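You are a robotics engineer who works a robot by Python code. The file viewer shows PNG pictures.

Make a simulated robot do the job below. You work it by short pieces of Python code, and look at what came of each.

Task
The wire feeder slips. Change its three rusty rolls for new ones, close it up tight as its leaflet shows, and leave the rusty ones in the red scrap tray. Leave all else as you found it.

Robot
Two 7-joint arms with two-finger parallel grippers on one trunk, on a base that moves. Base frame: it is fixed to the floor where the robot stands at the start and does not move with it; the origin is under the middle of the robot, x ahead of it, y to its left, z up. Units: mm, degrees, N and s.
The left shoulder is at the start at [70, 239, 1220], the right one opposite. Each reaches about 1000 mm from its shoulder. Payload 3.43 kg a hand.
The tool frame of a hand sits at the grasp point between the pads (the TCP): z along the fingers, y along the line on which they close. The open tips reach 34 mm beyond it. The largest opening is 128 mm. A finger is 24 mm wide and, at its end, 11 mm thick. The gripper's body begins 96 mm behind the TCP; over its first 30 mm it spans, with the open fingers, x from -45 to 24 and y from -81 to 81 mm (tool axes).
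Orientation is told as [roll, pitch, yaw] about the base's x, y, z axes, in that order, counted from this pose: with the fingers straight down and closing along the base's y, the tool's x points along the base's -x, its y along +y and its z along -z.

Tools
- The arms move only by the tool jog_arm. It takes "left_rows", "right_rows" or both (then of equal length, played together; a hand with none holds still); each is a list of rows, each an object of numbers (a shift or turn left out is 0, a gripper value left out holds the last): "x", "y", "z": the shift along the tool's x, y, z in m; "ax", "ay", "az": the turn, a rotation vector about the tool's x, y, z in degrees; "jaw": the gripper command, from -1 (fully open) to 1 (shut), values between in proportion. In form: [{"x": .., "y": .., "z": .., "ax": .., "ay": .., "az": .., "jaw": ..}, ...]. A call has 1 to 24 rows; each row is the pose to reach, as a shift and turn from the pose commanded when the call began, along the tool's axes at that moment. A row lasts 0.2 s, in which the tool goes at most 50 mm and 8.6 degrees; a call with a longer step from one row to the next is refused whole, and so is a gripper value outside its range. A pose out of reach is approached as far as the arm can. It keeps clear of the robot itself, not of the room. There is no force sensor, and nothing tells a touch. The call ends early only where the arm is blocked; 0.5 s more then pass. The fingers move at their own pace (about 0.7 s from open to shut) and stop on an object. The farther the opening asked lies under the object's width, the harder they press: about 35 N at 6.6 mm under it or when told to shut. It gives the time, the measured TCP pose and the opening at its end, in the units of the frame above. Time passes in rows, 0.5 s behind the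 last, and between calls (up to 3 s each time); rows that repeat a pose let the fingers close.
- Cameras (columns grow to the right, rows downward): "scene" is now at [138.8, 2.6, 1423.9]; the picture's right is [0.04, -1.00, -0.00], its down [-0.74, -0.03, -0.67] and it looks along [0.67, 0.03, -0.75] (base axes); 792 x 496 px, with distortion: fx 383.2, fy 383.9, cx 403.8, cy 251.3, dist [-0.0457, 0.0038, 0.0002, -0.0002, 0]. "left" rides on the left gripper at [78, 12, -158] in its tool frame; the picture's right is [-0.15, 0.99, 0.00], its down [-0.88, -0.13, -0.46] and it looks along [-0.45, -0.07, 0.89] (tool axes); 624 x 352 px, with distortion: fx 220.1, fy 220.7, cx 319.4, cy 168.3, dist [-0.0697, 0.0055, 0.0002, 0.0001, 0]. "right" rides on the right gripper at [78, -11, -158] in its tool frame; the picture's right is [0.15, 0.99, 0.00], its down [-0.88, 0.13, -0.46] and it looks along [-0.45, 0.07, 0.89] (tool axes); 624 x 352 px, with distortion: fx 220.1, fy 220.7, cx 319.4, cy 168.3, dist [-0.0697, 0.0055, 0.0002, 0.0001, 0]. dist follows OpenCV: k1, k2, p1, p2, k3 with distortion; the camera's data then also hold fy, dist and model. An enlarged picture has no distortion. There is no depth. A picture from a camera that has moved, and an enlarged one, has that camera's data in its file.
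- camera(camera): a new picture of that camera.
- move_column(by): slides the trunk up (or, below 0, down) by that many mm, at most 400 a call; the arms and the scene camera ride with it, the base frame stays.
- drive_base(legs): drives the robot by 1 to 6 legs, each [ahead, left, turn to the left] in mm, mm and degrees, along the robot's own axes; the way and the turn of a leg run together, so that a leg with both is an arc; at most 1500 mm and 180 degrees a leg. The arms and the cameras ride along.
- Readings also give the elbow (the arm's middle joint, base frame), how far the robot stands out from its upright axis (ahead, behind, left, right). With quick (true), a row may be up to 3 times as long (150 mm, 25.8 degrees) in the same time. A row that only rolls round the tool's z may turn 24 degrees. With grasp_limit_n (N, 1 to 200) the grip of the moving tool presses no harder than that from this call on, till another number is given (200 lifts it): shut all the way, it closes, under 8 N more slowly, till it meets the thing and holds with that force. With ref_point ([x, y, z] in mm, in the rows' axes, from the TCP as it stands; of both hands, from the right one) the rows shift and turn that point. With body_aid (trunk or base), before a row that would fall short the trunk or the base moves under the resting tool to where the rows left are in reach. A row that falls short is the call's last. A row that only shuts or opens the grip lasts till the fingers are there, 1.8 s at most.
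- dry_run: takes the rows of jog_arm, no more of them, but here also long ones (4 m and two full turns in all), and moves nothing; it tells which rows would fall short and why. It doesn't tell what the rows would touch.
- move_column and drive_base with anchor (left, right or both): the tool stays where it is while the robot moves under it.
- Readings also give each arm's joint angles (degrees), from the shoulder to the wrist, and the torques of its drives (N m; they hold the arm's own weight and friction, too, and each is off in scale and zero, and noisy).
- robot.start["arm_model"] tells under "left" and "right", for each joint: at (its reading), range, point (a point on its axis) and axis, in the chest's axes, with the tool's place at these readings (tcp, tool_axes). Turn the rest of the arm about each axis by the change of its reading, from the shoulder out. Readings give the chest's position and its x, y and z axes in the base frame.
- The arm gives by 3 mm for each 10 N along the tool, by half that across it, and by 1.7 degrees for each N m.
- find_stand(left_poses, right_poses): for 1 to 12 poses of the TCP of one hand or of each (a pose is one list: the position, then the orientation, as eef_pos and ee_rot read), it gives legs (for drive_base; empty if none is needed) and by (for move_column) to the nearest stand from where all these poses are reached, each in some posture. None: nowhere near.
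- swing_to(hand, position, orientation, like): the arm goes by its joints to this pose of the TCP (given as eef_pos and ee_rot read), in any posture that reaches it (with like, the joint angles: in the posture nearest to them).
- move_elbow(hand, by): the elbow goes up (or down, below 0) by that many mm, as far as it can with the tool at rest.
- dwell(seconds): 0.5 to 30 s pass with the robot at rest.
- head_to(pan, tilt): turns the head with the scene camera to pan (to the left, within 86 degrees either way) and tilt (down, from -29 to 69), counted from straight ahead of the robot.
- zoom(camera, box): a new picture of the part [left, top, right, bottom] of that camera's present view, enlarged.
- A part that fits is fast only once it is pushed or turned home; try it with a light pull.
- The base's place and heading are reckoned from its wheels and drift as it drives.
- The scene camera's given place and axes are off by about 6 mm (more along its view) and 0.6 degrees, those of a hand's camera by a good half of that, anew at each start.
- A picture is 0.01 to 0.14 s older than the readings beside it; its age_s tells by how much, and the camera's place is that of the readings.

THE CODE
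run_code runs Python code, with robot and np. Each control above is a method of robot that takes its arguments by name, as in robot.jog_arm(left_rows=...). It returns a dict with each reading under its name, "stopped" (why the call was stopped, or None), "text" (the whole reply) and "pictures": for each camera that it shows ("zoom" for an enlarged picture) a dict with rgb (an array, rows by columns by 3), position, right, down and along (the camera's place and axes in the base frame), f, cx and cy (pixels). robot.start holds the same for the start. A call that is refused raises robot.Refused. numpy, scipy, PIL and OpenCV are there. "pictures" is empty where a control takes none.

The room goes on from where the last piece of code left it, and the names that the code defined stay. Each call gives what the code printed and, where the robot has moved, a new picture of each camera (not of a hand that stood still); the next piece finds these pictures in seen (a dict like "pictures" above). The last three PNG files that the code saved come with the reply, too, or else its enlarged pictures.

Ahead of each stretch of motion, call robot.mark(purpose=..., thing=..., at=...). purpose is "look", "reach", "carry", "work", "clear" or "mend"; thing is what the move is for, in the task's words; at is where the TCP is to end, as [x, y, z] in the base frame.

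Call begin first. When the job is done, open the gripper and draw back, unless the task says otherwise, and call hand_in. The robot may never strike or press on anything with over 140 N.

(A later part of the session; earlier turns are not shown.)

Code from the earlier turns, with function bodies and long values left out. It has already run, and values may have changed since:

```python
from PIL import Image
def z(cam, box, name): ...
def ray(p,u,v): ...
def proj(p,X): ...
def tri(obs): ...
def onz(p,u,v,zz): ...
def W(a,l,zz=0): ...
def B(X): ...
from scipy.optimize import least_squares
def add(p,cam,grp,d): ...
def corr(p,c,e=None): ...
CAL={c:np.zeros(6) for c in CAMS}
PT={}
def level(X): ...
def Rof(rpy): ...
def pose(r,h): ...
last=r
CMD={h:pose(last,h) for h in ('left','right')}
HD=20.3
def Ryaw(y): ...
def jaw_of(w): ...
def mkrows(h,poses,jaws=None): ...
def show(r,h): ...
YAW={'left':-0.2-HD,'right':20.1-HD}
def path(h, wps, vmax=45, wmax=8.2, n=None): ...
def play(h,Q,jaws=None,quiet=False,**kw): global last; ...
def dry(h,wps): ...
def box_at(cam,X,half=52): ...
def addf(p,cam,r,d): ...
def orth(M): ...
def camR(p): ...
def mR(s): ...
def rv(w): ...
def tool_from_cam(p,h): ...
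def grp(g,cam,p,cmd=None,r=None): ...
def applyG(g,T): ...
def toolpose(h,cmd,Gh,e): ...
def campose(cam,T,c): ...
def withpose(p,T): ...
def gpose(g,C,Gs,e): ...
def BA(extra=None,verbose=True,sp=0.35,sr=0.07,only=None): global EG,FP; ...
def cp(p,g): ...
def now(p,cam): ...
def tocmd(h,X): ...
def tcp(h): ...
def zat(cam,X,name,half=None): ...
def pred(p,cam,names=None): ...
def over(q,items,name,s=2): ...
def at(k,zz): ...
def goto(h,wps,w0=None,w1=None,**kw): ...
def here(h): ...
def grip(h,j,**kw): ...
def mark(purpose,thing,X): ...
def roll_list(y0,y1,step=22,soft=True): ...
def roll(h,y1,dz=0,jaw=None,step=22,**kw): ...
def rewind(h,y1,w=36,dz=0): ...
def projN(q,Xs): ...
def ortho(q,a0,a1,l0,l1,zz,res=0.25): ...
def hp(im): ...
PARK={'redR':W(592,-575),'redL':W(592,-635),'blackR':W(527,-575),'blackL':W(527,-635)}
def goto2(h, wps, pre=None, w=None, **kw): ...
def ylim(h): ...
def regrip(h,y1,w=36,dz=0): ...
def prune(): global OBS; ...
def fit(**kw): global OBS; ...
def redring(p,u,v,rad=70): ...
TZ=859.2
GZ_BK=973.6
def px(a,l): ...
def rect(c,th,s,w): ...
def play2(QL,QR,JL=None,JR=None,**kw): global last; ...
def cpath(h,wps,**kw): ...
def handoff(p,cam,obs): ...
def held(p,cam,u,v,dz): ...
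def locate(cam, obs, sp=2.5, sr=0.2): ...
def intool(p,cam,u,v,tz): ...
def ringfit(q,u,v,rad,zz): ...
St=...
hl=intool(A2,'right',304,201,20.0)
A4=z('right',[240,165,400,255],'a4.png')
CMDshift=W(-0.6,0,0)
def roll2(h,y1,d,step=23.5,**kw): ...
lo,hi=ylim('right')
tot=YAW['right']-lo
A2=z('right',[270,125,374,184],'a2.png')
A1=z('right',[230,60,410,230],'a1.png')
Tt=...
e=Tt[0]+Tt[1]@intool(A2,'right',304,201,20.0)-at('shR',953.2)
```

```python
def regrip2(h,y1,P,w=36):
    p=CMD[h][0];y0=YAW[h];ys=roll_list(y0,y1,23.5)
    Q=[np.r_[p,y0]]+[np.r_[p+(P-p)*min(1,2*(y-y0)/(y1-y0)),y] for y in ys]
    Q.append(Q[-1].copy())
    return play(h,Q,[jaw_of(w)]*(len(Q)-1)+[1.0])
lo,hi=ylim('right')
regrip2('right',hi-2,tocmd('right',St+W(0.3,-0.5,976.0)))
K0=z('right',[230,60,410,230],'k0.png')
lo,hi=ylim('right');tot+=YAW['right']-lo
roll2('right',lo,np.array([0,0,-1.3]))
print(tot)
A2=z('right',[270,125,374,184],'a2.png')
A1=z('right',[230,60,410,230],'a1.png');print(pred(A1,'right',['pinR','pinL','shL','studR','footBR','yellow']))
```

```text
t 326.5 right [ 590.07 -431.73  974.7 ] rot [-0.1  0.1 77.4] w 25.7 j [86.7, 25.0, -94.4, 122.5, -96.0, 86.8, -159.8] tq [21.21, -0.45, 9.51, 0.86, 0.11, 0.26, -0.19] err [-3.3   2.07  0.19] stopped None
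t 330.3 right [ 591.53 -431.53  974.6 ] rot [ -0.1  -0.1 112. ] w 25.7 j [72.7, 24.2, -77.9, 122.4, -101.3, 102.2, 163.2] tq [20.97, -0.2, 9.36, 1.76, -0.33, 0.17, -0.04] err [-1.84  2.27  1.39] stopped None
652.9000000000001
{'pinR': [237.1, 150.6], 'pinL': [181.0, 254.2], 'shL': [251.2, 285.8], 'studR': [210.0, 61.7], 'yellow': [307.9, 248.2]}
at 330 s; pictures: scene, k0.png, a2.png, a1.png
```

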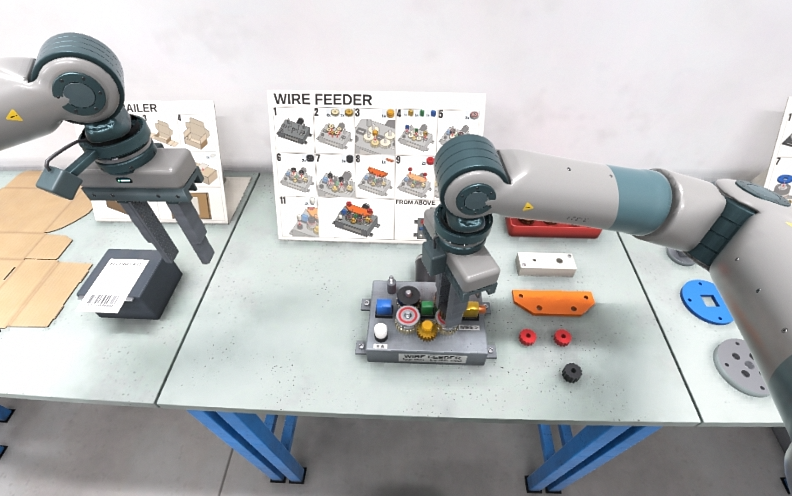

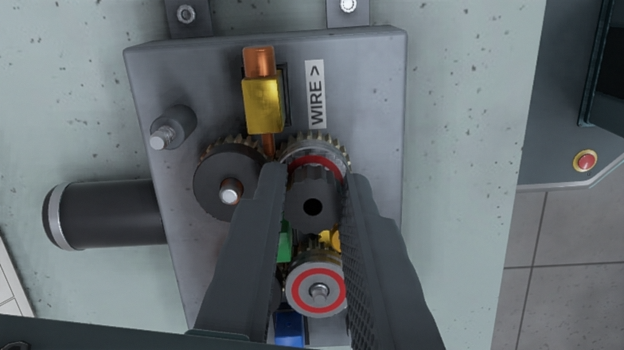

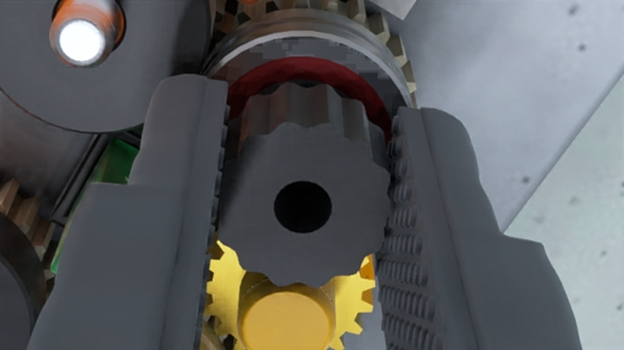

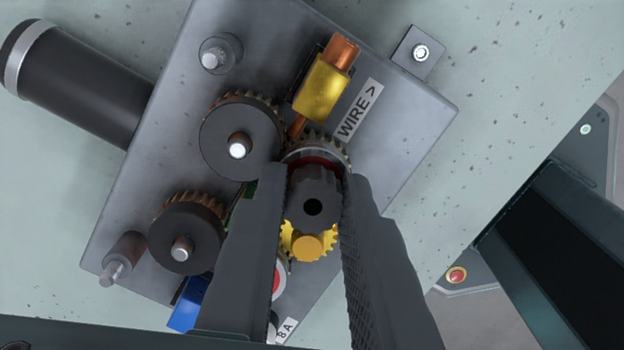

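```python
def nuth(Tt,p,u,v,k,ztight,cam='right'):
    q=withpose(p,campose(cam,Tt,CAL[cam]));o,d=ray(q,u,v);t=((PT[k][:2]-o[:2])@d[:2])/(d[:2]@d[:2]);X=o+t*d
    with np.printoptions(precision=2,suppress=True): print('nut above tight',round(X[2]-ztight,2),'side',B(X-PT[k])[:2],'tcp',B(Tt[0]))
Tt=locate('right',[(A2,dict(pinR=(81,42))),(A1,dict(pinR=(237,151),pinL=(179.5,254.5),studR=(209.5,61.5),yellow=(306.5,248)))],sp=4)
nuth(Tt,A2,302.5,207,'shR',953.2)
lo,hi=ylim('right')
regrip2('right',hi-2,tocmd('right',St+W(0.5,-0.3,975.3)))
lo,hi=ylim('right');tot+=YAW['right']-lo
roll2('right',lo,np.array([0,0,-1.3]))
print(tot)
A2=z('right',[270,125,374,184],'a2.png')
A1=z('right',[230,60,410,230],'a1.png');print(pred(A1,'right',['pinR','pinL','shL','studR','footBR','yellow']))
```

```text
off [-0.02 -0.09 -0.18] [-0.03  0.02  0.11] res [-0.79 -0.1  -0.1  -0.29  1.04 -0.14  0.48  0.27  1.09  0.46]
nut above tight 3.28 side [0. 0.] tcp [ 591.52 -432.22  974.52]
t 334.6 right [ 591.77 -430.01  974.8 ] rot [-0.1 -0.1 77. ] w 26.1 j [87.6, 25.0, -93.8, 122.6, -94.7, 87.0, -159.4] tq [20.02, 0.25, 8.62, 1.78, 0.1, 0.17, -0.1] err [-1.8   3.59  0.99] stopped None
t 338.3 right [ 591.64 -430.07  973.  ] rot [ -0.1  -0.1 111.5] w 26.1 j [76.0, 24.7, -80.5, 122.5, -99.2, 99.4, 164.4] tq [20.63, 1.66, 8.79, 0.41, -0.8, 1.0, -0.14] err [-1.93  3.53  0.49] stopped None
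978.3000000000001
{'pinR': [237.3, 151.2], 'pinL': [181.4, 255.2], 'shL': [251.9, 286.6], 'studR': [209.8, 62.2], 'yellow': [308.7, 248.7]}
at 338 s; pictures: scene, a2.png, a1.png
```

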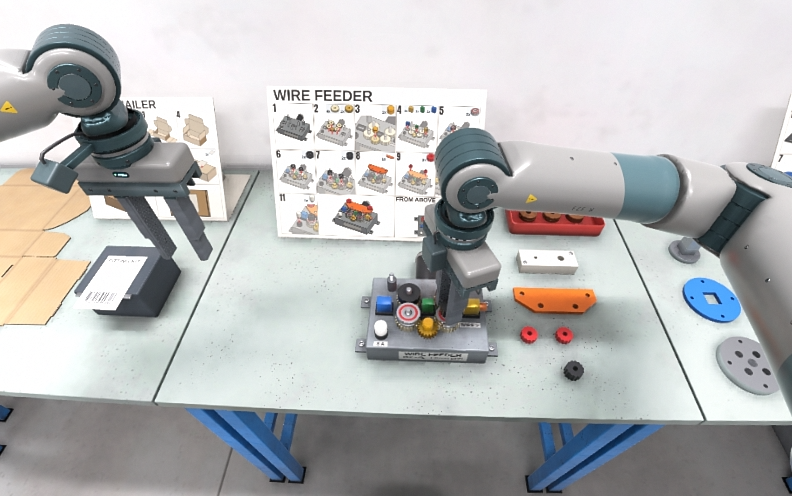

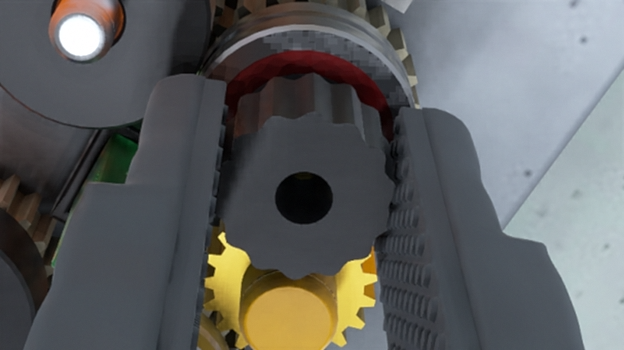

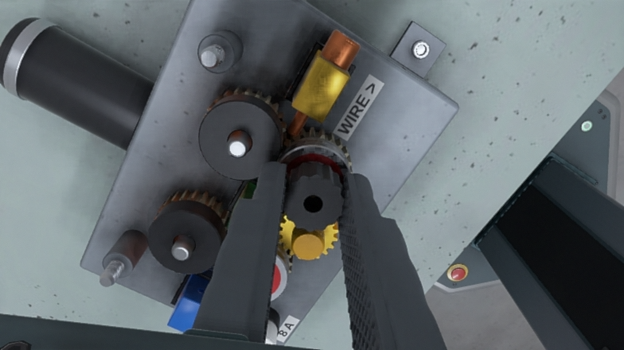

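```python
Tt=locate('right',[(A2,dict(pinR=(80,37))),(A1,dict(pinR=(237,149),pinL=(180,253.5),studR=(208.5,60),yellow=(308,245.5)))],sp=4)
nuth(Tt,A2,304,198,'shR',953.2)
lo,hi=ylim('right')
regrip2('right',hi-2,tocmd('right',St+W(0.3,0,974.6)))
lo,hi=ylim('right');tot+=YAW['right']-lo
roll2('right',lo,np.array([0,0,-1.2]))
print(tot)
A2=z('right',[270,125,374,184],'a2.png')
A1=z('right',[230,60,410,230],'a1.png');print(pred(A1,'right',['pinR','pinL','shL','studR','footBR','yellow']))
```

```text
off [-0.65  0.5   0.82] [-0.01  0.05 -0.02] res [-0.45 -0.17 -0.32 -0.02  1.01 -0.36  0.64 -0.11  0.03  1.16]
nut above tight 2.32 side [-0.17 -0.1 ] tcp [ 591.1  -431.43  974.82]
t 342.6 right [ 592.08 -430.02  972.9 ] rot [-0.1  0.  78. ] w 25.9 j [86.9, 25.0, -93.7, 122.4, -95.2, 87.2, -160.6] tq [21.89, -0.06, 9.63, -0.13, -0.55, 0.49, -0.14] err [-1.29  3.28 -0.21] stopped None
t 346.8 right [ 592.24 -430.19  972.2 ] rot [  0.   -0.1 111.4] w 25.9 j [75.9, 24.6, -80.5, 122.5, -99.2, 99.6, 164.5] tq [21.47, 1.29, 9.1, 1.69, -0.06, 0.57, -0.25] err [-1.14  3.11  0.29] stopped None
1304.9
{'pinR': [236.9, 151.1], 'pinL': [181.3, 255.6], 'shL': [252.1, 286.9], 'studR': [208.9, 61.8], 'yellow': [308.8, 248.7]}
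at 347 s; pictures: scene, a2.png, a1.png
```

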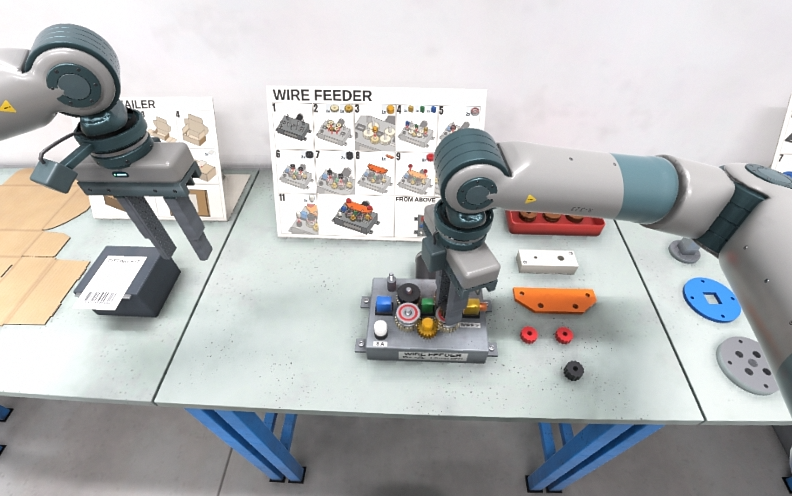

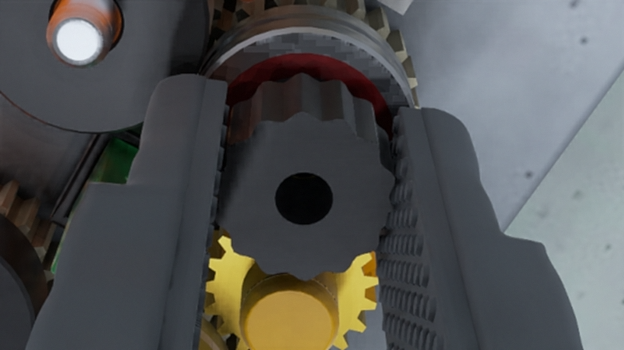

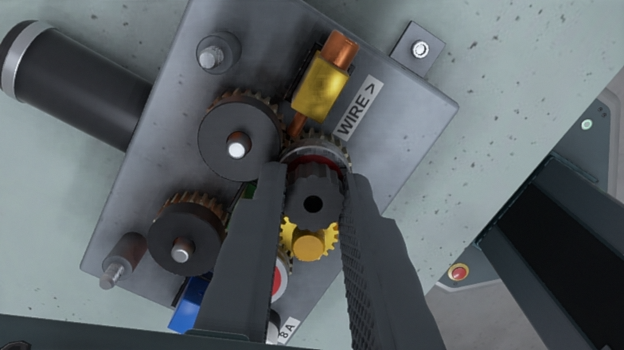

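```python
Tt=locate('right',[(A2,dict(pinR=(77,41))),(A1,dict(pinR=(236,150.5),pinL=(180,256),studR=(207,61),yellow=(308,247.5)))],sp=4)
nuth(Tt,A2,304,198.5,'shR',953.2)
lo,hi=ylim('right')
regrip2('right',hi-2,tocmd('right',St+W(0.3,-0.2,973.8)))
def yawerr():
    return ((last['right_ee_rot'][2]-HD-YAW['right'])+180)%360-180
def turn(d,dz=0,step=16):
    global tot
    p=CMD['right'][0];y0=YAW['right'];n=int(np.ceil(d/step))
    r=play('right',[np.r_[p+[0,0,dz*(i+1)/n],y0-d*(i+1)/n] for i in range(n)],quiet=True);tot+=d
    print('tot',round(tot),'yaw',round(YAW['right'],1),'yawerr',round(yawerr(),1),'tq7',r['right_joint torques'][6],'w',r['right_grip_width'],'j7',r['right_joint angles'][6],r['stopped'])
    return r
r=turn(90,-0.4,20)
while r['right_joint torques'][6]<0.25 and not r['stopped'] and r['right_joint angles'][6]<130:
    r=turn(32,-0.1)
A2=z('right',[270,125,374,184],'a2.png')
A3=z('scene',[385,270,517,353],'a3.png')
```

```text
off [-0.55  0.16 -0.27] [-0.02  0.03 -0.05] res [-0.21  0.05 -0.26 -0.08  0.3  -0.67  0.45 -0.14  0.11  0.8 ]
nut above tight 0.84 side [-0.26 -0.15] tcp [ 591.   -431.47  973.13]
t 351.2 right [ 591.65 -432.64  974.5 ] rot [-0.3 -0.1 78. ] w 24.5 j [87.0, 25.1, -93.8, 122.7, -95.5, 87.3, -160.2] tq [20.18, -0.61, 8.58, 1.39, 0.31, -0.12, -0.09] err [-1.72  0.87  2.19] stopped None
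tot 1395 yaw -12.1 yawerr 0.5 tq7 -0.07 w 24.5 j7 -70.7 None
tot 1427 yaw -44.1 yawerr 0.1 tq7 -0.07 w 24.5 j7 -38.8 None
tot 1459 yaw -76.1 yawerr 0.0 tq7 -0.11 w 24.5 j7 -6.9 None
tot 1491 yaw -108.1 yawerr 0.1 tq7 -0.06 w 24.5 j7 24.8 None
tot 1523 yaw -140.1 yawerr 0.8 tq7 0.27 w 24.5 j7 55.9 None
at 357 s; pictures: scene, right, a2.png, a3.png
```

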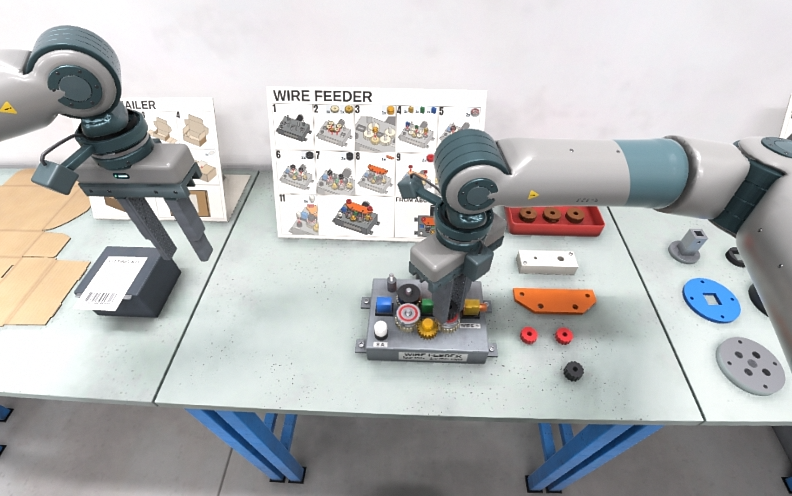

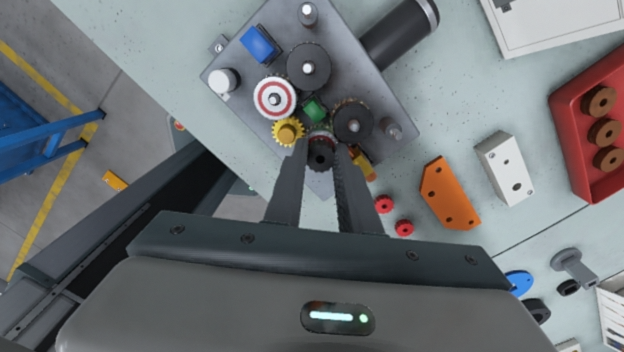

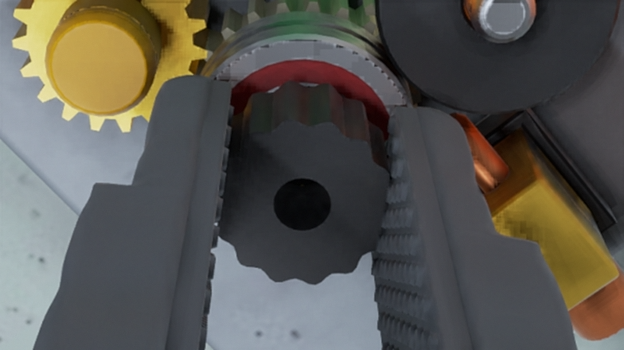

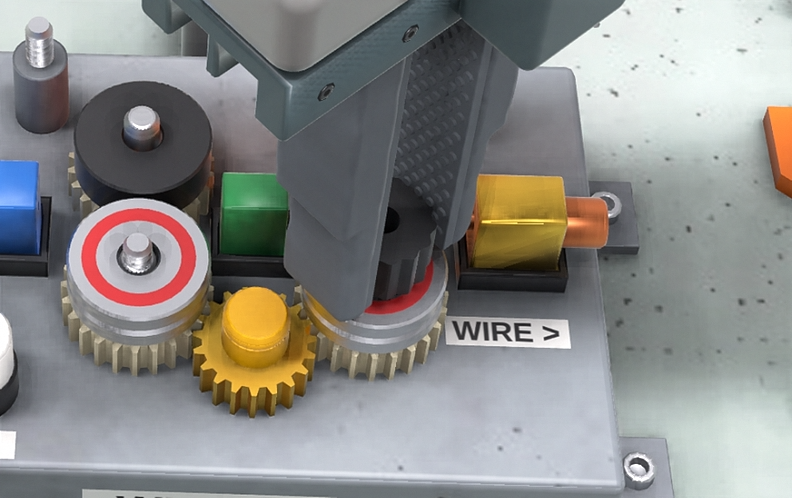

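```python
r=turn(10);K0=z('right',[285,135,355,175],'k0.png')
r=turn(10);K1=z('right',[285,135,355,175],'k1.png')
Image.fromarray(A2['rgb']).save('k_before.png')
```

```text
tot 1533 yaw -150.1 yawerr 1.1 tq7 0.4 w 24.5 j7 65.7 None
tot 1543 yaw -160.1 yawerr 1.5 tq7 0.65 w 24.4 j7 75.2 None
at 359 s; pictures: scene, right, k0.png, k1.png, k_before.png
```

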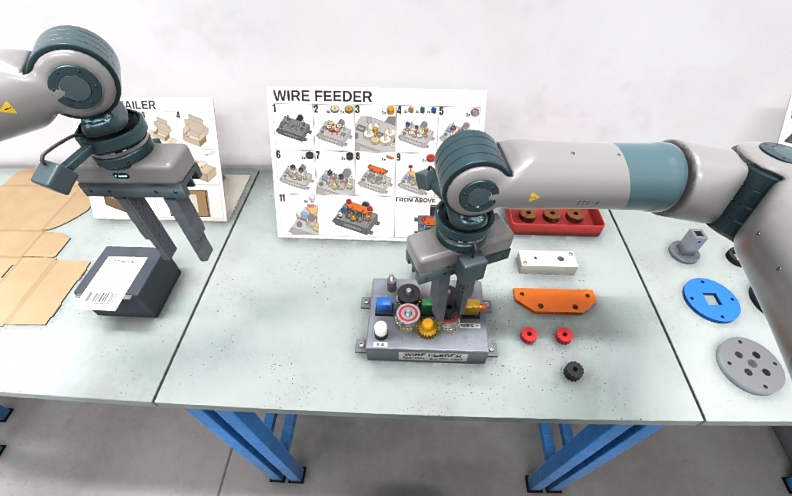

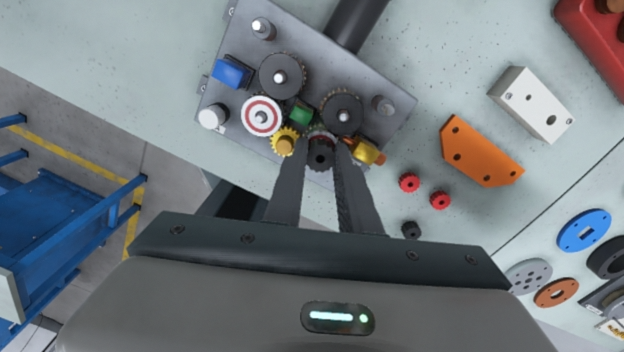

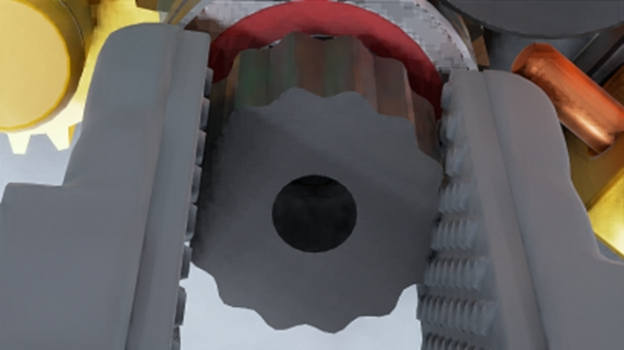

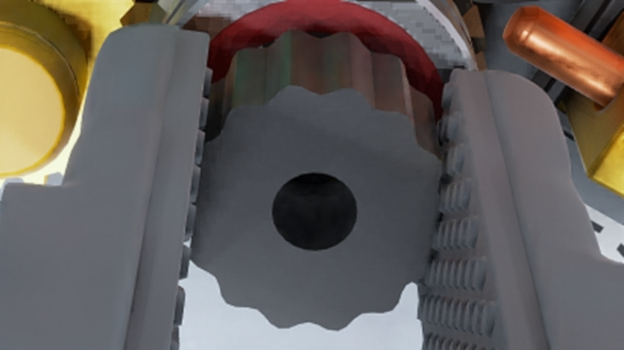

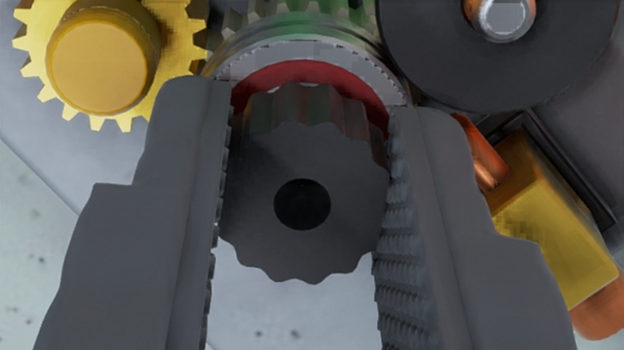

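```python
r=turn(10);K0=z('right',[285,135,355,175],'k0.png')
if r['right_joint torques'][6]<1.1:
    r=turn(10);K1=z('right',[285,135,355,175],'k1.png')
```

```text
tot 1553 yaw -170.1 yawerr 1.2 tq7 0.48 w 25.3 j7 85.6 None
tot 1563 yaw -180.1 yawerr 0.9 tq7 0.32 w 26.1 j7 95.8 None
at 360 s; pictures: scene, right, k0.png, k1.png
```

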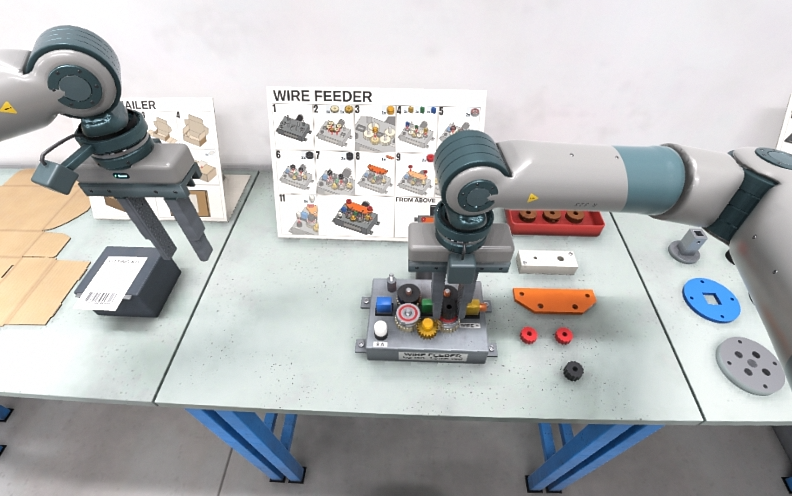

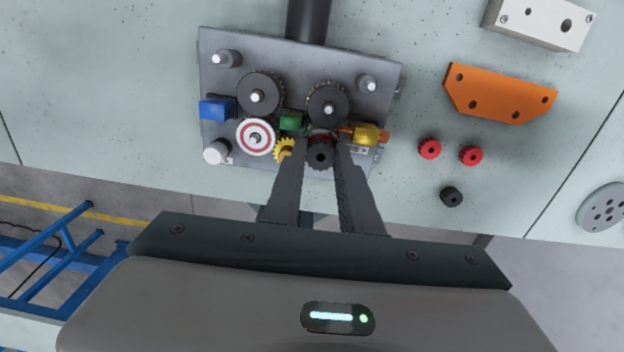

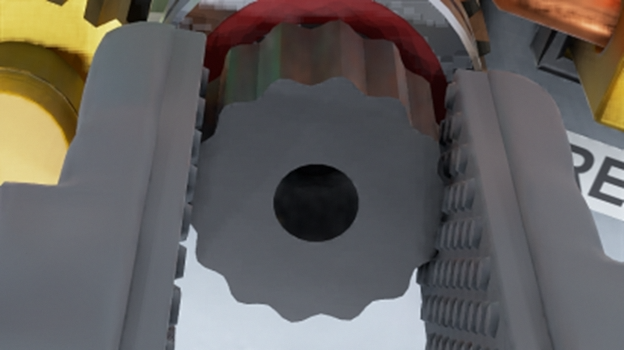

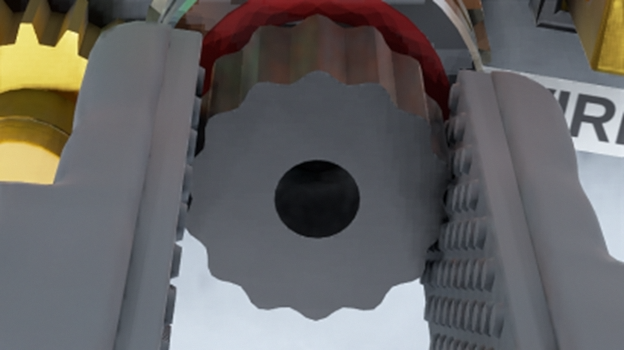

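```python
mark('clear','right black nut',St+[0,0,1005])
grip('right',jaw_of(37))
A3=z('scene',[385,270,517,353],'a3.png')
T=PARK['blackL']
mark('reach','left black nut',T+[0,0,901])
p=tcp('right');y=YAW['right']
wp=[(p+[0,0,10],y+4),(p+[0,0,32]+W(-2,-4),y+30),(W(560,-540,1005),-60),(T+W(4,15,970),15),(T+[0,0,948],29),(T+[0,0,928],30)]
goto('right',wp,vmax=30,wmax=17)
A1=zat('right',T+[0,0,TZ+21],'a1.png');print(proj(now(A1,'right'),T+[0,0,TZ+21]))
A3=z('scene',[362,255,494,338],'a4.png')
```

```text
t 361.0 right [ 592.74 -432.29  972.7 ] rot [   0.     0.  -180.1] w 37.4 j [79.0, 25.0, -84.4, 122.6, -98.2, 96.1, 96.6] tq [20.52, 0.38, 8.88, 0.93, -0.18, 0.09, -0.24] err [-0.64  1.21  1.19] stopped None
Traceback (most recent call last):
  File "code98", line 9, in <module>
    goto('right',wp,vmax=30,wmax=17)
    ~~~~^^^^^^^^^^^^^^^^^^^^^^^^^^^^
  File "code18", line 7, in goto
    return play(h,Q,J,**kw)
  File "code11", line 39, in play
    r=robot.jog_arm(**{h+'_rows':rows},**kw);last=r
Refused: row 2 steps farther than a row can; nothing moved
at 361 s; pictures: scene, right, a3.png
```

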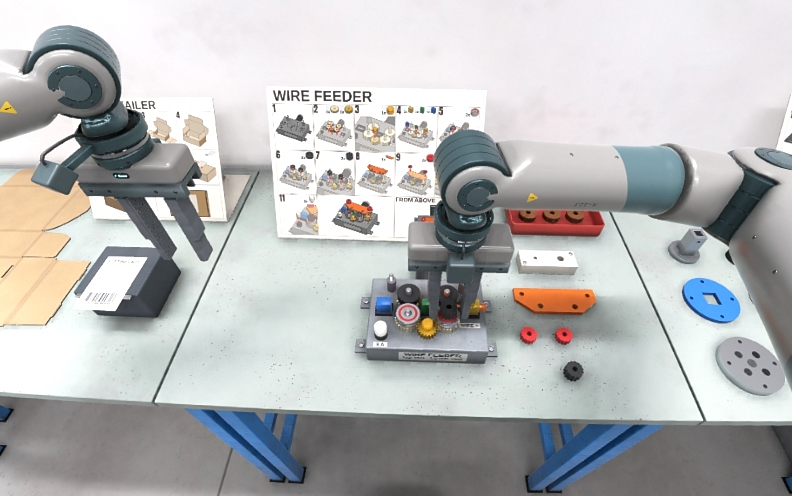

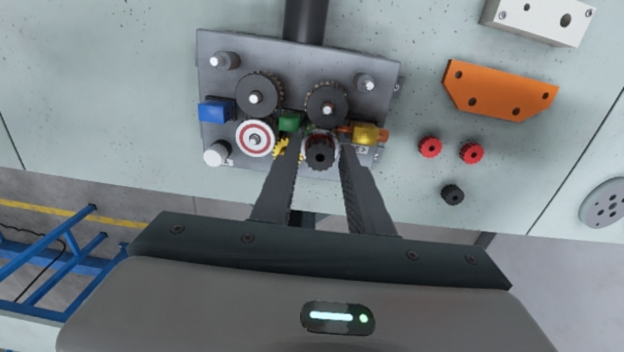

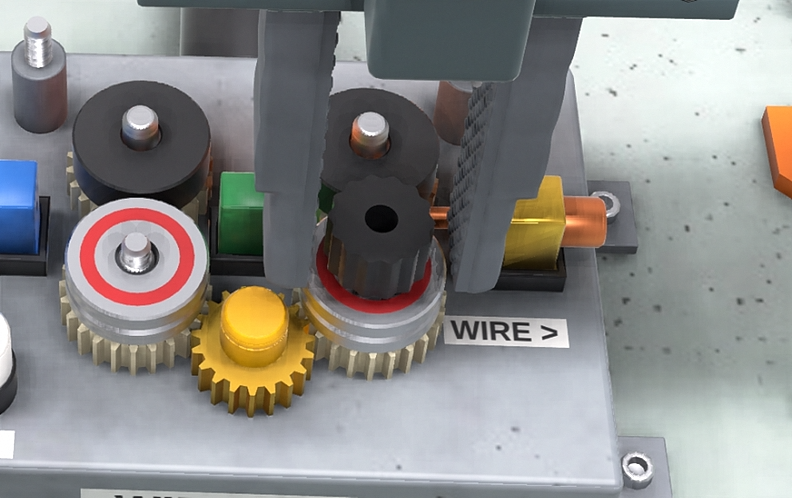

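```python
def scene_loc(p,obs):
    T0=campose('scene',(np.array(p['position']),camR(p)),CAL['scene'])
    def Tn(e): return T0[0]+e[:3],rv(e[3:])@T0[1]
    def res(e): return np.r_[np.concatenate([proj(withpose(p,Tn(e)),PT[k])-uv for k,uv in obs.items()]),e[:3]/2.5,e[3:]/0.25]
    s=least_squares(res,np.zeros(6));print('res',s.fun[:-6]);return withpose(p,Tn(s.x))
def axis_h(q,u,v,k):
    o,d=ray(q,u,v);t=((PT[k][:2]-o[:2])@d[:2])/(d[:2]@d[:2]);return round(float((o+t*d)[2]-PT[k][2]),2)
q=scene_loc(A3,dict(pinR=(371,125),pinL=(141,118),shL=(136,243),yellow=(255,313),footBR=(606,203)))
print('black R above its first height',axis_h(q,381,218.5,'blackR'))
wp=[(p+[0,0,10],y+2),(p+[0,0,32]+W(-2,-4),y+16),(W(560,-540,1005),-112),(T+W(4,15,970),-62),(T+[0,0,948],-48),(T+[0,0,928],-45)]
goto('right',wp,vmax=25)
A1=zat('right',T+[0,0,TZ+21],'a1.png');print(proj(now(A1,'right'),T+[0,0,TZ+21]))
```

```text
res [ 0.5 -1.6 -0.4 -0.7  0.8  0.   0.4  1.4 -1.3  0.8]
black R above its first height 0.21
t 365.4 right [ 526.33 -636.32  926.7 ] rot [ -0.1  -0.1 -44.9] w 37.4 j [75.9, 58.0, -90.4, 139.6, -104.4, 87.9, -53.4] tq [14.93, 2.71, 7.21, 2.04, 0.02, 0.2, -0.12] err [-2.35  0.33  0.05] stopped None
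[314.5 175.8]
at 365 s; pictures: scene, right, a1.png
```

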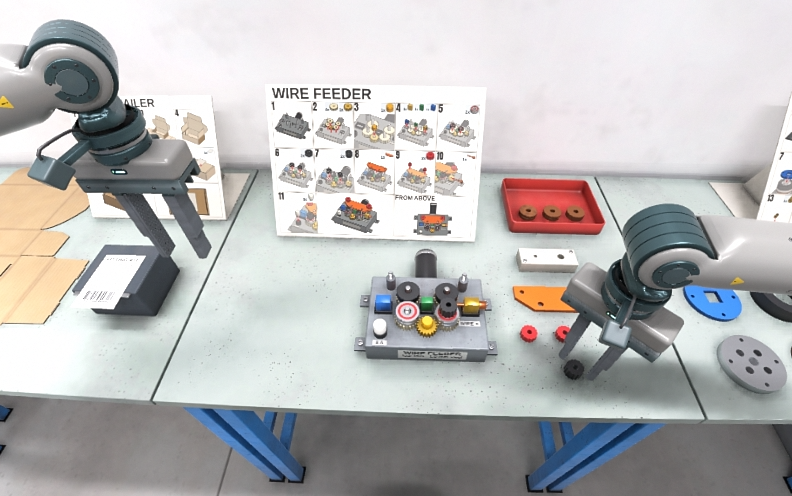

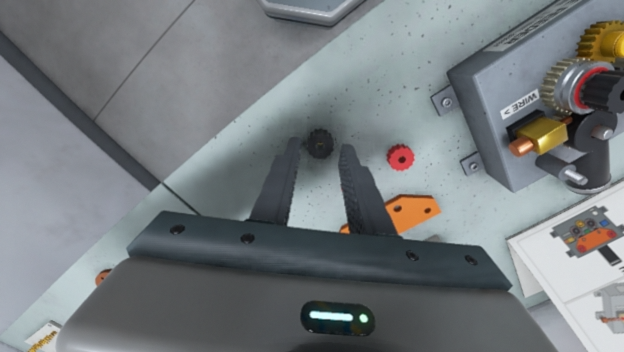

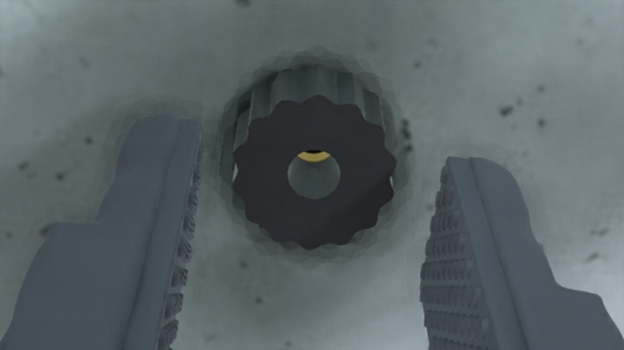

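```python
Xn=onz(now(A1,'right'),314,175,TZ+21.3);print(B(Xn))
Nn=np.r_[Xn[:2],0]
goto('right',[(Nn+[0,0,901.0],-45)],n=3)
r=grip('right',1.0)
if 22<r['right_grip_width']<29:
    St=at('shL',0)
    mark('carry','left black nut',St+[0,0,GZ_BK])
    wp=[(Nn+[0,0,920],-43),(Nn+W(6,15,990),-20),(W(560,-470,1015),22),(St+W(-2,-14,1008),52),(St+[0,0,995],60),(St+[0,0,986],60)]
    goto('right',wp,vmax=32)
    A2=z('right',[270,125,374,184],'a2.png')
    A1=z('right',[200,50,400,190],'a1.png');print(pred(A1,'right',['pinR','pinL','studR','footBR','yellow','blackR']))
```

```text
[ 526.7 -634.9  880.5]
t 366.5 right [ 527.76 -635.9   900.5 ] rot [  0.    0.  -44.9] w 37.4 j [72.7, 57.7, -91.7, 138.3, -108.5, 86.1, -53.9] tq [14.13, 3.71, 7.25, 2.51, -0.09, 0.02, -0.21] err [-0.71  0.71  0.85] stopped None
t 367.9 right [ 528.24 -634.9   899.9 ] rot [ -0.1   0.  -44.9] w 25.4 j [72.7, 57.5, -91.6, 138.2, -108.4, 86.2, -53.8] tq [15.47, 3.21, 7.64, 2.7, 0.0, 0.21, -0.08] err [-0.23  1.71  0.25] stopped None
t 372.1 right [ 592.23 -366.21  983.1 ] rot [ 0.   0.  60.1] w 25.4 j [84.8, 15.9, -89.7, 116.7, -95.2, 91.1, -139.6] tq [22.48, -0.04, 9.67, 1.46, 0.06, 0.25, -0.18] err [-1.45  3.07 -1.33] stopped None
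{'pinR': [204.5, 134.7], 'pinL': [276.8, 278.3], 'studR': [91.4, 82.9], 'yellow': [373.9, 155.8], 'blackR': [297.5, 99.2]}
at 372 s; pictures: scene, right, a2.png, a1.png
```

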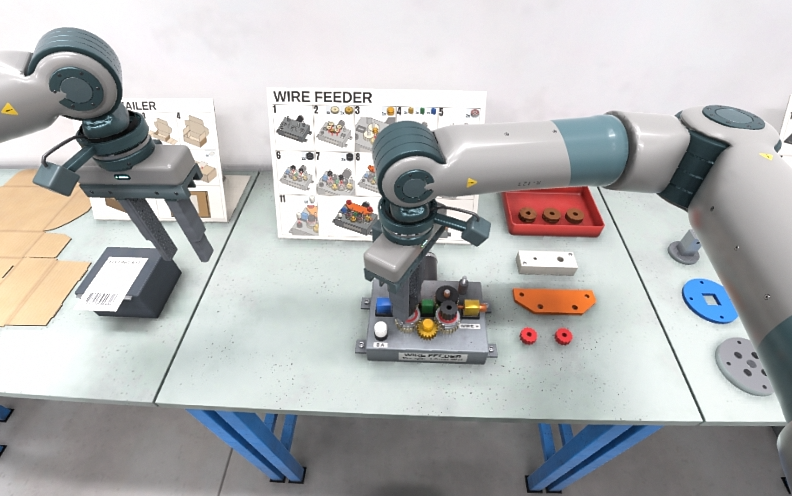

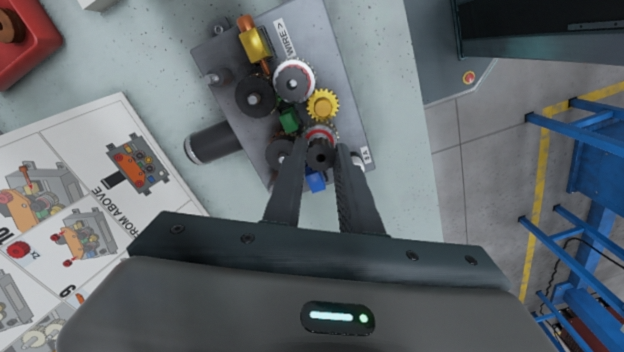

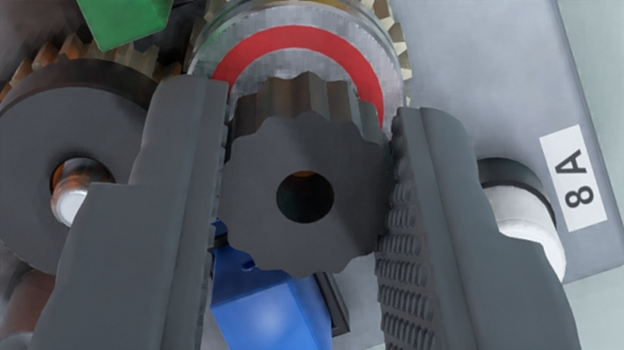

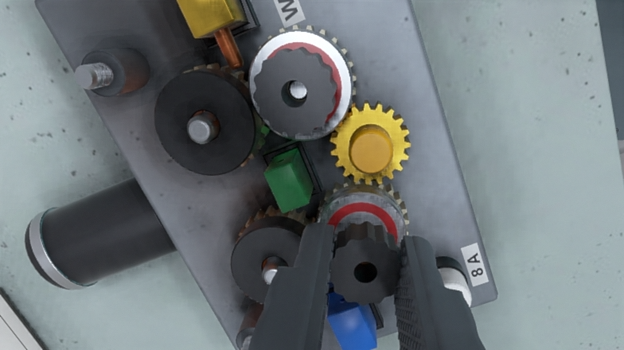

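```python
Tt=locate('right',[(A1,dict(pinR=(199.5,130.5),studR=(85.5,77),yellow=(370.5,153),blackR=(293.5,94))),(A2,dict(pinL=(76,210)))],sp=4)
hl=intool(A2,'right',305,197,20.3)
e=Tt[0]+Tt[1]@hl-PT['shL']
with np.printoptions(precision=2,suppress=True): print(hl,'hole-stud',B(e),B(Tt[0]))
base=here('right')+np.r_[-0.75*e[0],-0.75*e[1],(953.2+20.3)-Tt[0][2],0]
play('right',[base+[0,0,d,0] for d in (9.5,7.5,5.5,3.5)])
A2=z('right',[270,125,374,184],'a2.png')
A1=z('right',[200,50,400,190],'a1.png')
```

```text
off [-0.63  2.02 -2.57] [-0.18 -0.04  0.23] res [-0.33  0.53 -1.45  0.52  0.66  0.38 -0.17  0.88  0.69 -1.12]
[ 0.06  0.28 20.3 ] hole-stud [-0.96  2.07 24.51] [ 591.18 -365.6   983.43]
t 373.4 right [ 592.52 -368.88  979.3 ] rot [ 0.   0.  60.1] w 25.4 j [84.4, 16.5, -90.0, 116.9, -95.8, 90.9, -139.9] tq [20.66, -0.1, 8.72, 1.48, -0.1, 0.16, -0.15] err [-1.87  1.96  1.3 ] stopped None
at 373 s; pictures: scene, right, a2.png, a1.png
```

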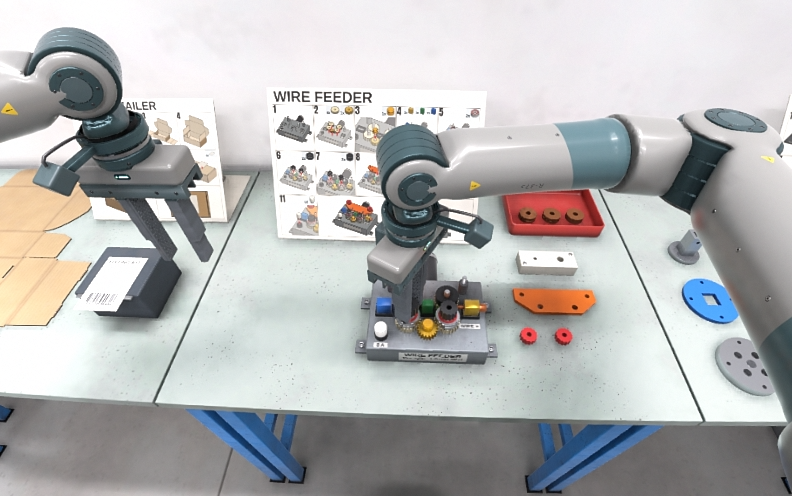

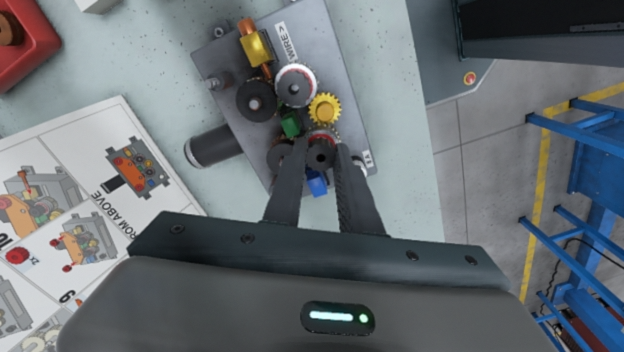

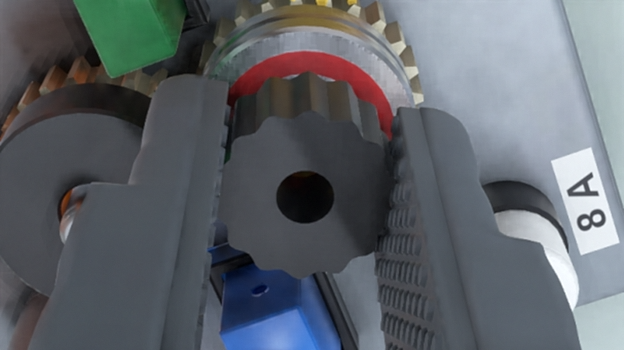

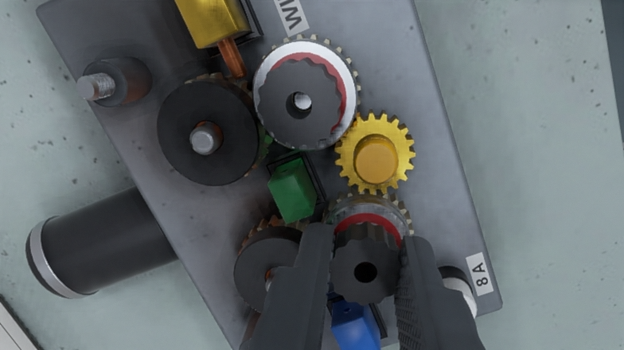

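```python
Tt=locate('right',[(A1,dict(pinR=(202.5,141),studR=(86,88),yellow=(375.5,162.5),blackR=(298.5,104.5)))],sp=4)
e=Tt[0]+Tt[1]@hl-at('shL',953.2)
with np.printoptions(precision=2,suppress=True): print('nut top - tight place',B(e),B(Tt[0]))
if np.hypot(e[0],e[1])<1.3 and e[2]<6.0:
    mark('work','left black nut',St+[0,0,GZ_BK])
    lo,hi=ylim('right');tot=YAW['right']-lo
    roll2('right',lo,np.r_[-0.5*e[:2],-2.0])
    print(tot)
    A2=z('right',[270,125,374,184],'a2.png')
    A1=z('right',[230,60,410,230],'a1.png');print(pred(A1,'right',['pinR','pinL','studR','studL','yellow','blackR']))
```

```text
off [-0.42  0.26  0.23] [-0.02  0.03  0.03] res [-0.03 -0.16  0.07  0.    0.58 -0.37 -0.53  0.46]
nut top - tight place [-0.04 -1.17  6.3 ] [ 592.1  -368.91  979.8 ]
at 373 s; pictures: none, as the robot has not moved
```

```python
mark('work','left black nut',St+[0,0,GZ_BK])
h0=here('right')
play('right',[h0+np.r_[W(0,0.6,1.2),0],h0+np.r_[W(0,1.1,0.3),0],h0+np.r_[W(0,1.1,-2.6),0]])
A2=z('right',[270,125,374,184],'a2.png')
A1=z('right',[200,50,400,190],'a1.png')
```

```text
t 374.2 right [ 590.9  -368.38  979.8 ] rot [-0.1  0.  60.1] w 25.4 j [84.4, 16.2, -90.0, 116.7, -95.8, 90.9, -139.9] tq [19.41, -1.65, 7.87, 0.53, -0.26, -0.27, -0.15] err [-3.5   1.35  4.4 ] stopped None
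at 374 s; pictures: scene, a2.png, a1.png
```

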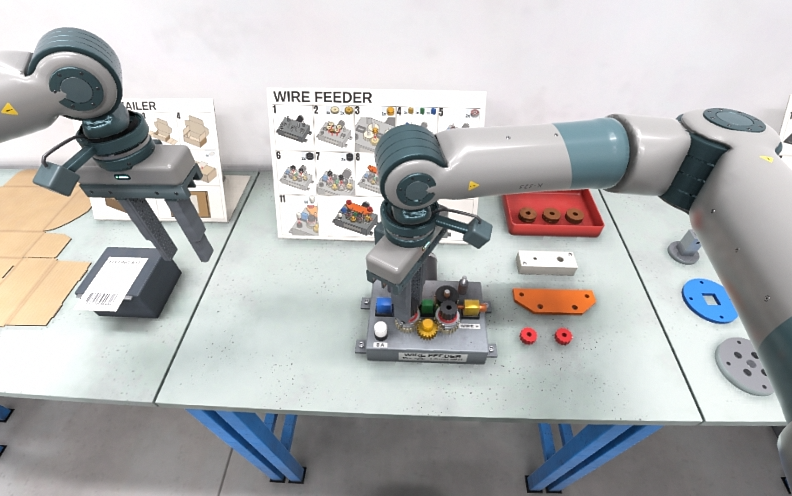

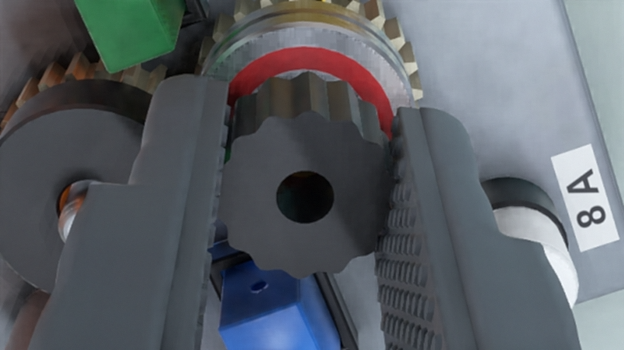

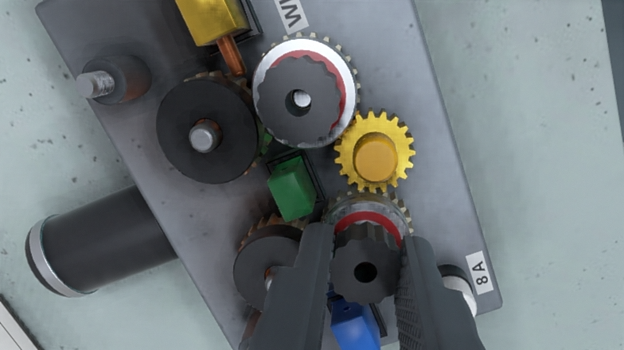

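```python
Tt=locate('right',[(A1,dict(pinR=(201.5,139),studR=(85,85.5),yellow=(375,160),blackR=(297.5,102)))],sp=4)
nuth(Tt,A2,305,197,'shL',953.2)
lo,hi=ylim('right');tot=YAW['right']-lo
roll2('right',lo,W(0.1,0,0.3))
print(tot)
A2=z('right',[270,125,374,184],'a2.png')
A1=z('right',[230,60,410,230],'a1.png');print(pred(A1,'right',['pinR','pinL','studR','studL','yellow','blackR']))
```

```text
off [-0.31  0.    2.89] [-0.02  0.02  0.  ] res [ 0.07 -0.4  -0.11  0.05  0.51 -0.03 -0.39  0.37]
nut above tight 5.73 side [ 0.16 -0.06] tcp [ 592.19 -368.07  979.86]
t 377.8 right [ 592.41 -365.74  976.3 ] rot [  0.   -0.3 114.4] w 25.0 j [76.3, 15.7, -81.4, 116.7, -100.0, 99.7, 164.6] tq [22.45, 0.91, 10.04, 1.0, -0.7, 1.02, -0.1] err [-2.09  3.99  0.6 ] stopped None
305.9
{'pinR': [317.6, 17.5], 'pinL': [240.3, 146.3], 'studL': [155.9, 175.3], 'yellow': [378.3, 149.1], 'blackR': [401.0, 79.2]}
at 378 s; pictures: scene, right, a2.png, a1.png
```

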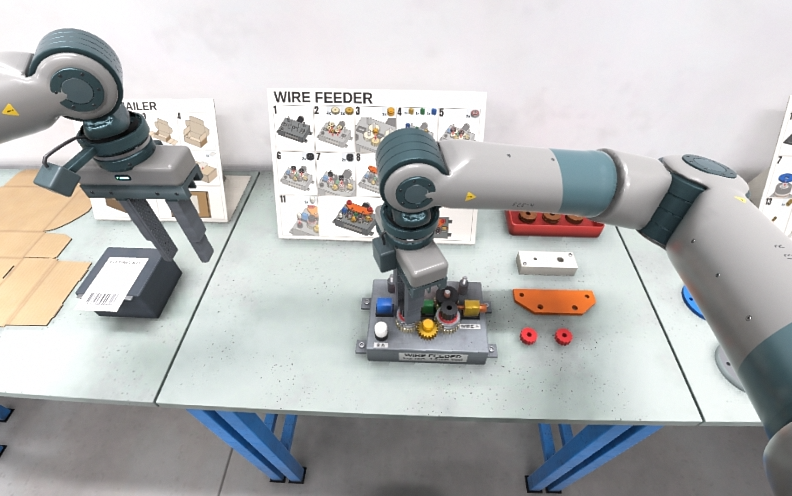

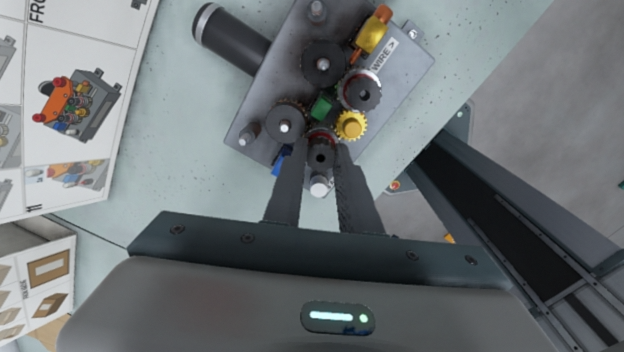

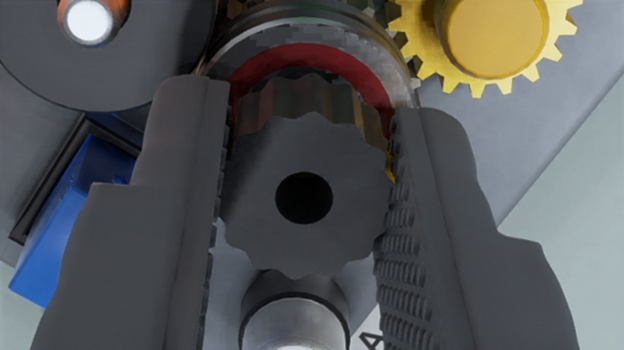

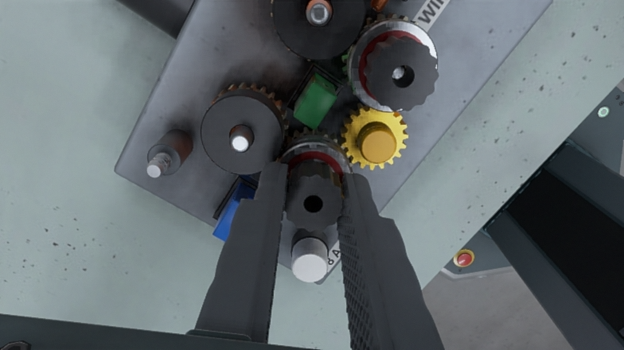

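```python
Tt=locate('right',[(A2,dict(pinL=(88,21))),(A1,dict(pinR=(318,15),pinL=(240,143.5),studL=(154,171),yellow=(377,146),blackR=(402,76.5)))],sp=4)
nuth(Tt,A2,304,197.5,'shL',953.2)
for zz in (976.8,975.8,974.8):
    lo,hi=ylim('right')
    regrip2('right',hi-2,tocmd('right',St+W(0.6,-0.6,zz)))
    lo,hi=ylim('right');tot+=YAW['right']-lo
    r=roll2('right',lo,np.array([0,0,-1.3]))
    if r['stopped'] or r['right_joint torques'][6]>0.2: break
print(tot)
A2=z('right',[270,125,374,184],'a2.png')
A1=z('right',[230,60,410,230],'a1.png');print(pred(A1,'right',['pinR','pinL','studR','studL','yellow','blackR']))
```

```text
off [-0.89  0.85 -0.02] [-0.01  0.03  0.19] res [ 0.17 -0.34 -0.52 -0.84 -0.39 -0.03  0.78  1.32  0.92  0.88 -1.02 -0.15]
nut above tight 4.87 side [-0.01 -0.01] tcp [ 591.72 -367.22  977.25]
t 382.2 right [ 592.3  -368.05  975.5 ] rot [ 0.1 -0.1 80.8] w 25.0 j [88.5, 16.2, -94.3, 116.7, -93.4, 86.3, -160.3] tq [22.78, -0.09, 9.93, -0.62, -0.89, 0.32, -0.07] err [-2.    1.84  0.27] stopped None
t 385.9 right [ 592.16 -367.57  975.4 ] rot [ -0.1   0.2 114.5] w 24.8 j [78.4, 15.8, -83.3, 116.8, -98.8, 98.2, 165.0] tq [21.55, 0.29, 9.06, 1.51, -0.1, 0.99, -0.13] err [-2.14  2.32  1.47] stopped None
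t 390.2 right [ 592.83 -369.21  975.6 ] rot [ 0.1  0.1 81.5] w 26.0 j [89.0, 16.2, -94.0, 116.8, -93.0, 86.6, -160.8] tq [22.71, 1.04, 10.17, -0.78, -0.77, 0.28, -0.11] err [-1.47  0.69  1.37] stopped None
t 393.9 right [ 592.86 -368.26  974.6 ] rot [  0.    0.2 114.6] w 26.0 j [80.0, 15.8, -84.6, 116.6, -97.8, 96.8, 165.0] tq [20.08, -1.98, 8.82, 1.98, -0.21, -0.63, -0.13] err [-1.44  1.64  1.67] stopped None
t 398.4 right [ 592.29 -368.37  974.7 ] rot [ 0.2 -0.1 81.6] w 26.1 j [88.3, 16.2, -93.6, 116.6, -93.3, 87.0, -161.2] tq [21.68, 0.56, 8.93, -0.07, -0.96, 0.26, -0.23] err [-2.01  1.53  1.47] stopped None
t 402.1 right [ 592.57 -368.47  973.1 ] rot [  0.2   0.  114.8] w 26.1 j [79.7, 15.9, -84.1, 116.5, -97.6, 97.2, 164.8] tq [20.57, -0.07, 8.85, 1.15, -0.21, 0.17, -0.07] err [-1.73  1.43  1.17] stopped None
1286.2
{'pinR': [318.1, 18.0], 'pinL': [238.8, 148.4], 'studL': [152.7, 177.6], 'yellow': [379.0, 151.9], 'blackR': [402.8, 81.3]}
at 402 s; pictures: scene, a2.png, a1.png
```

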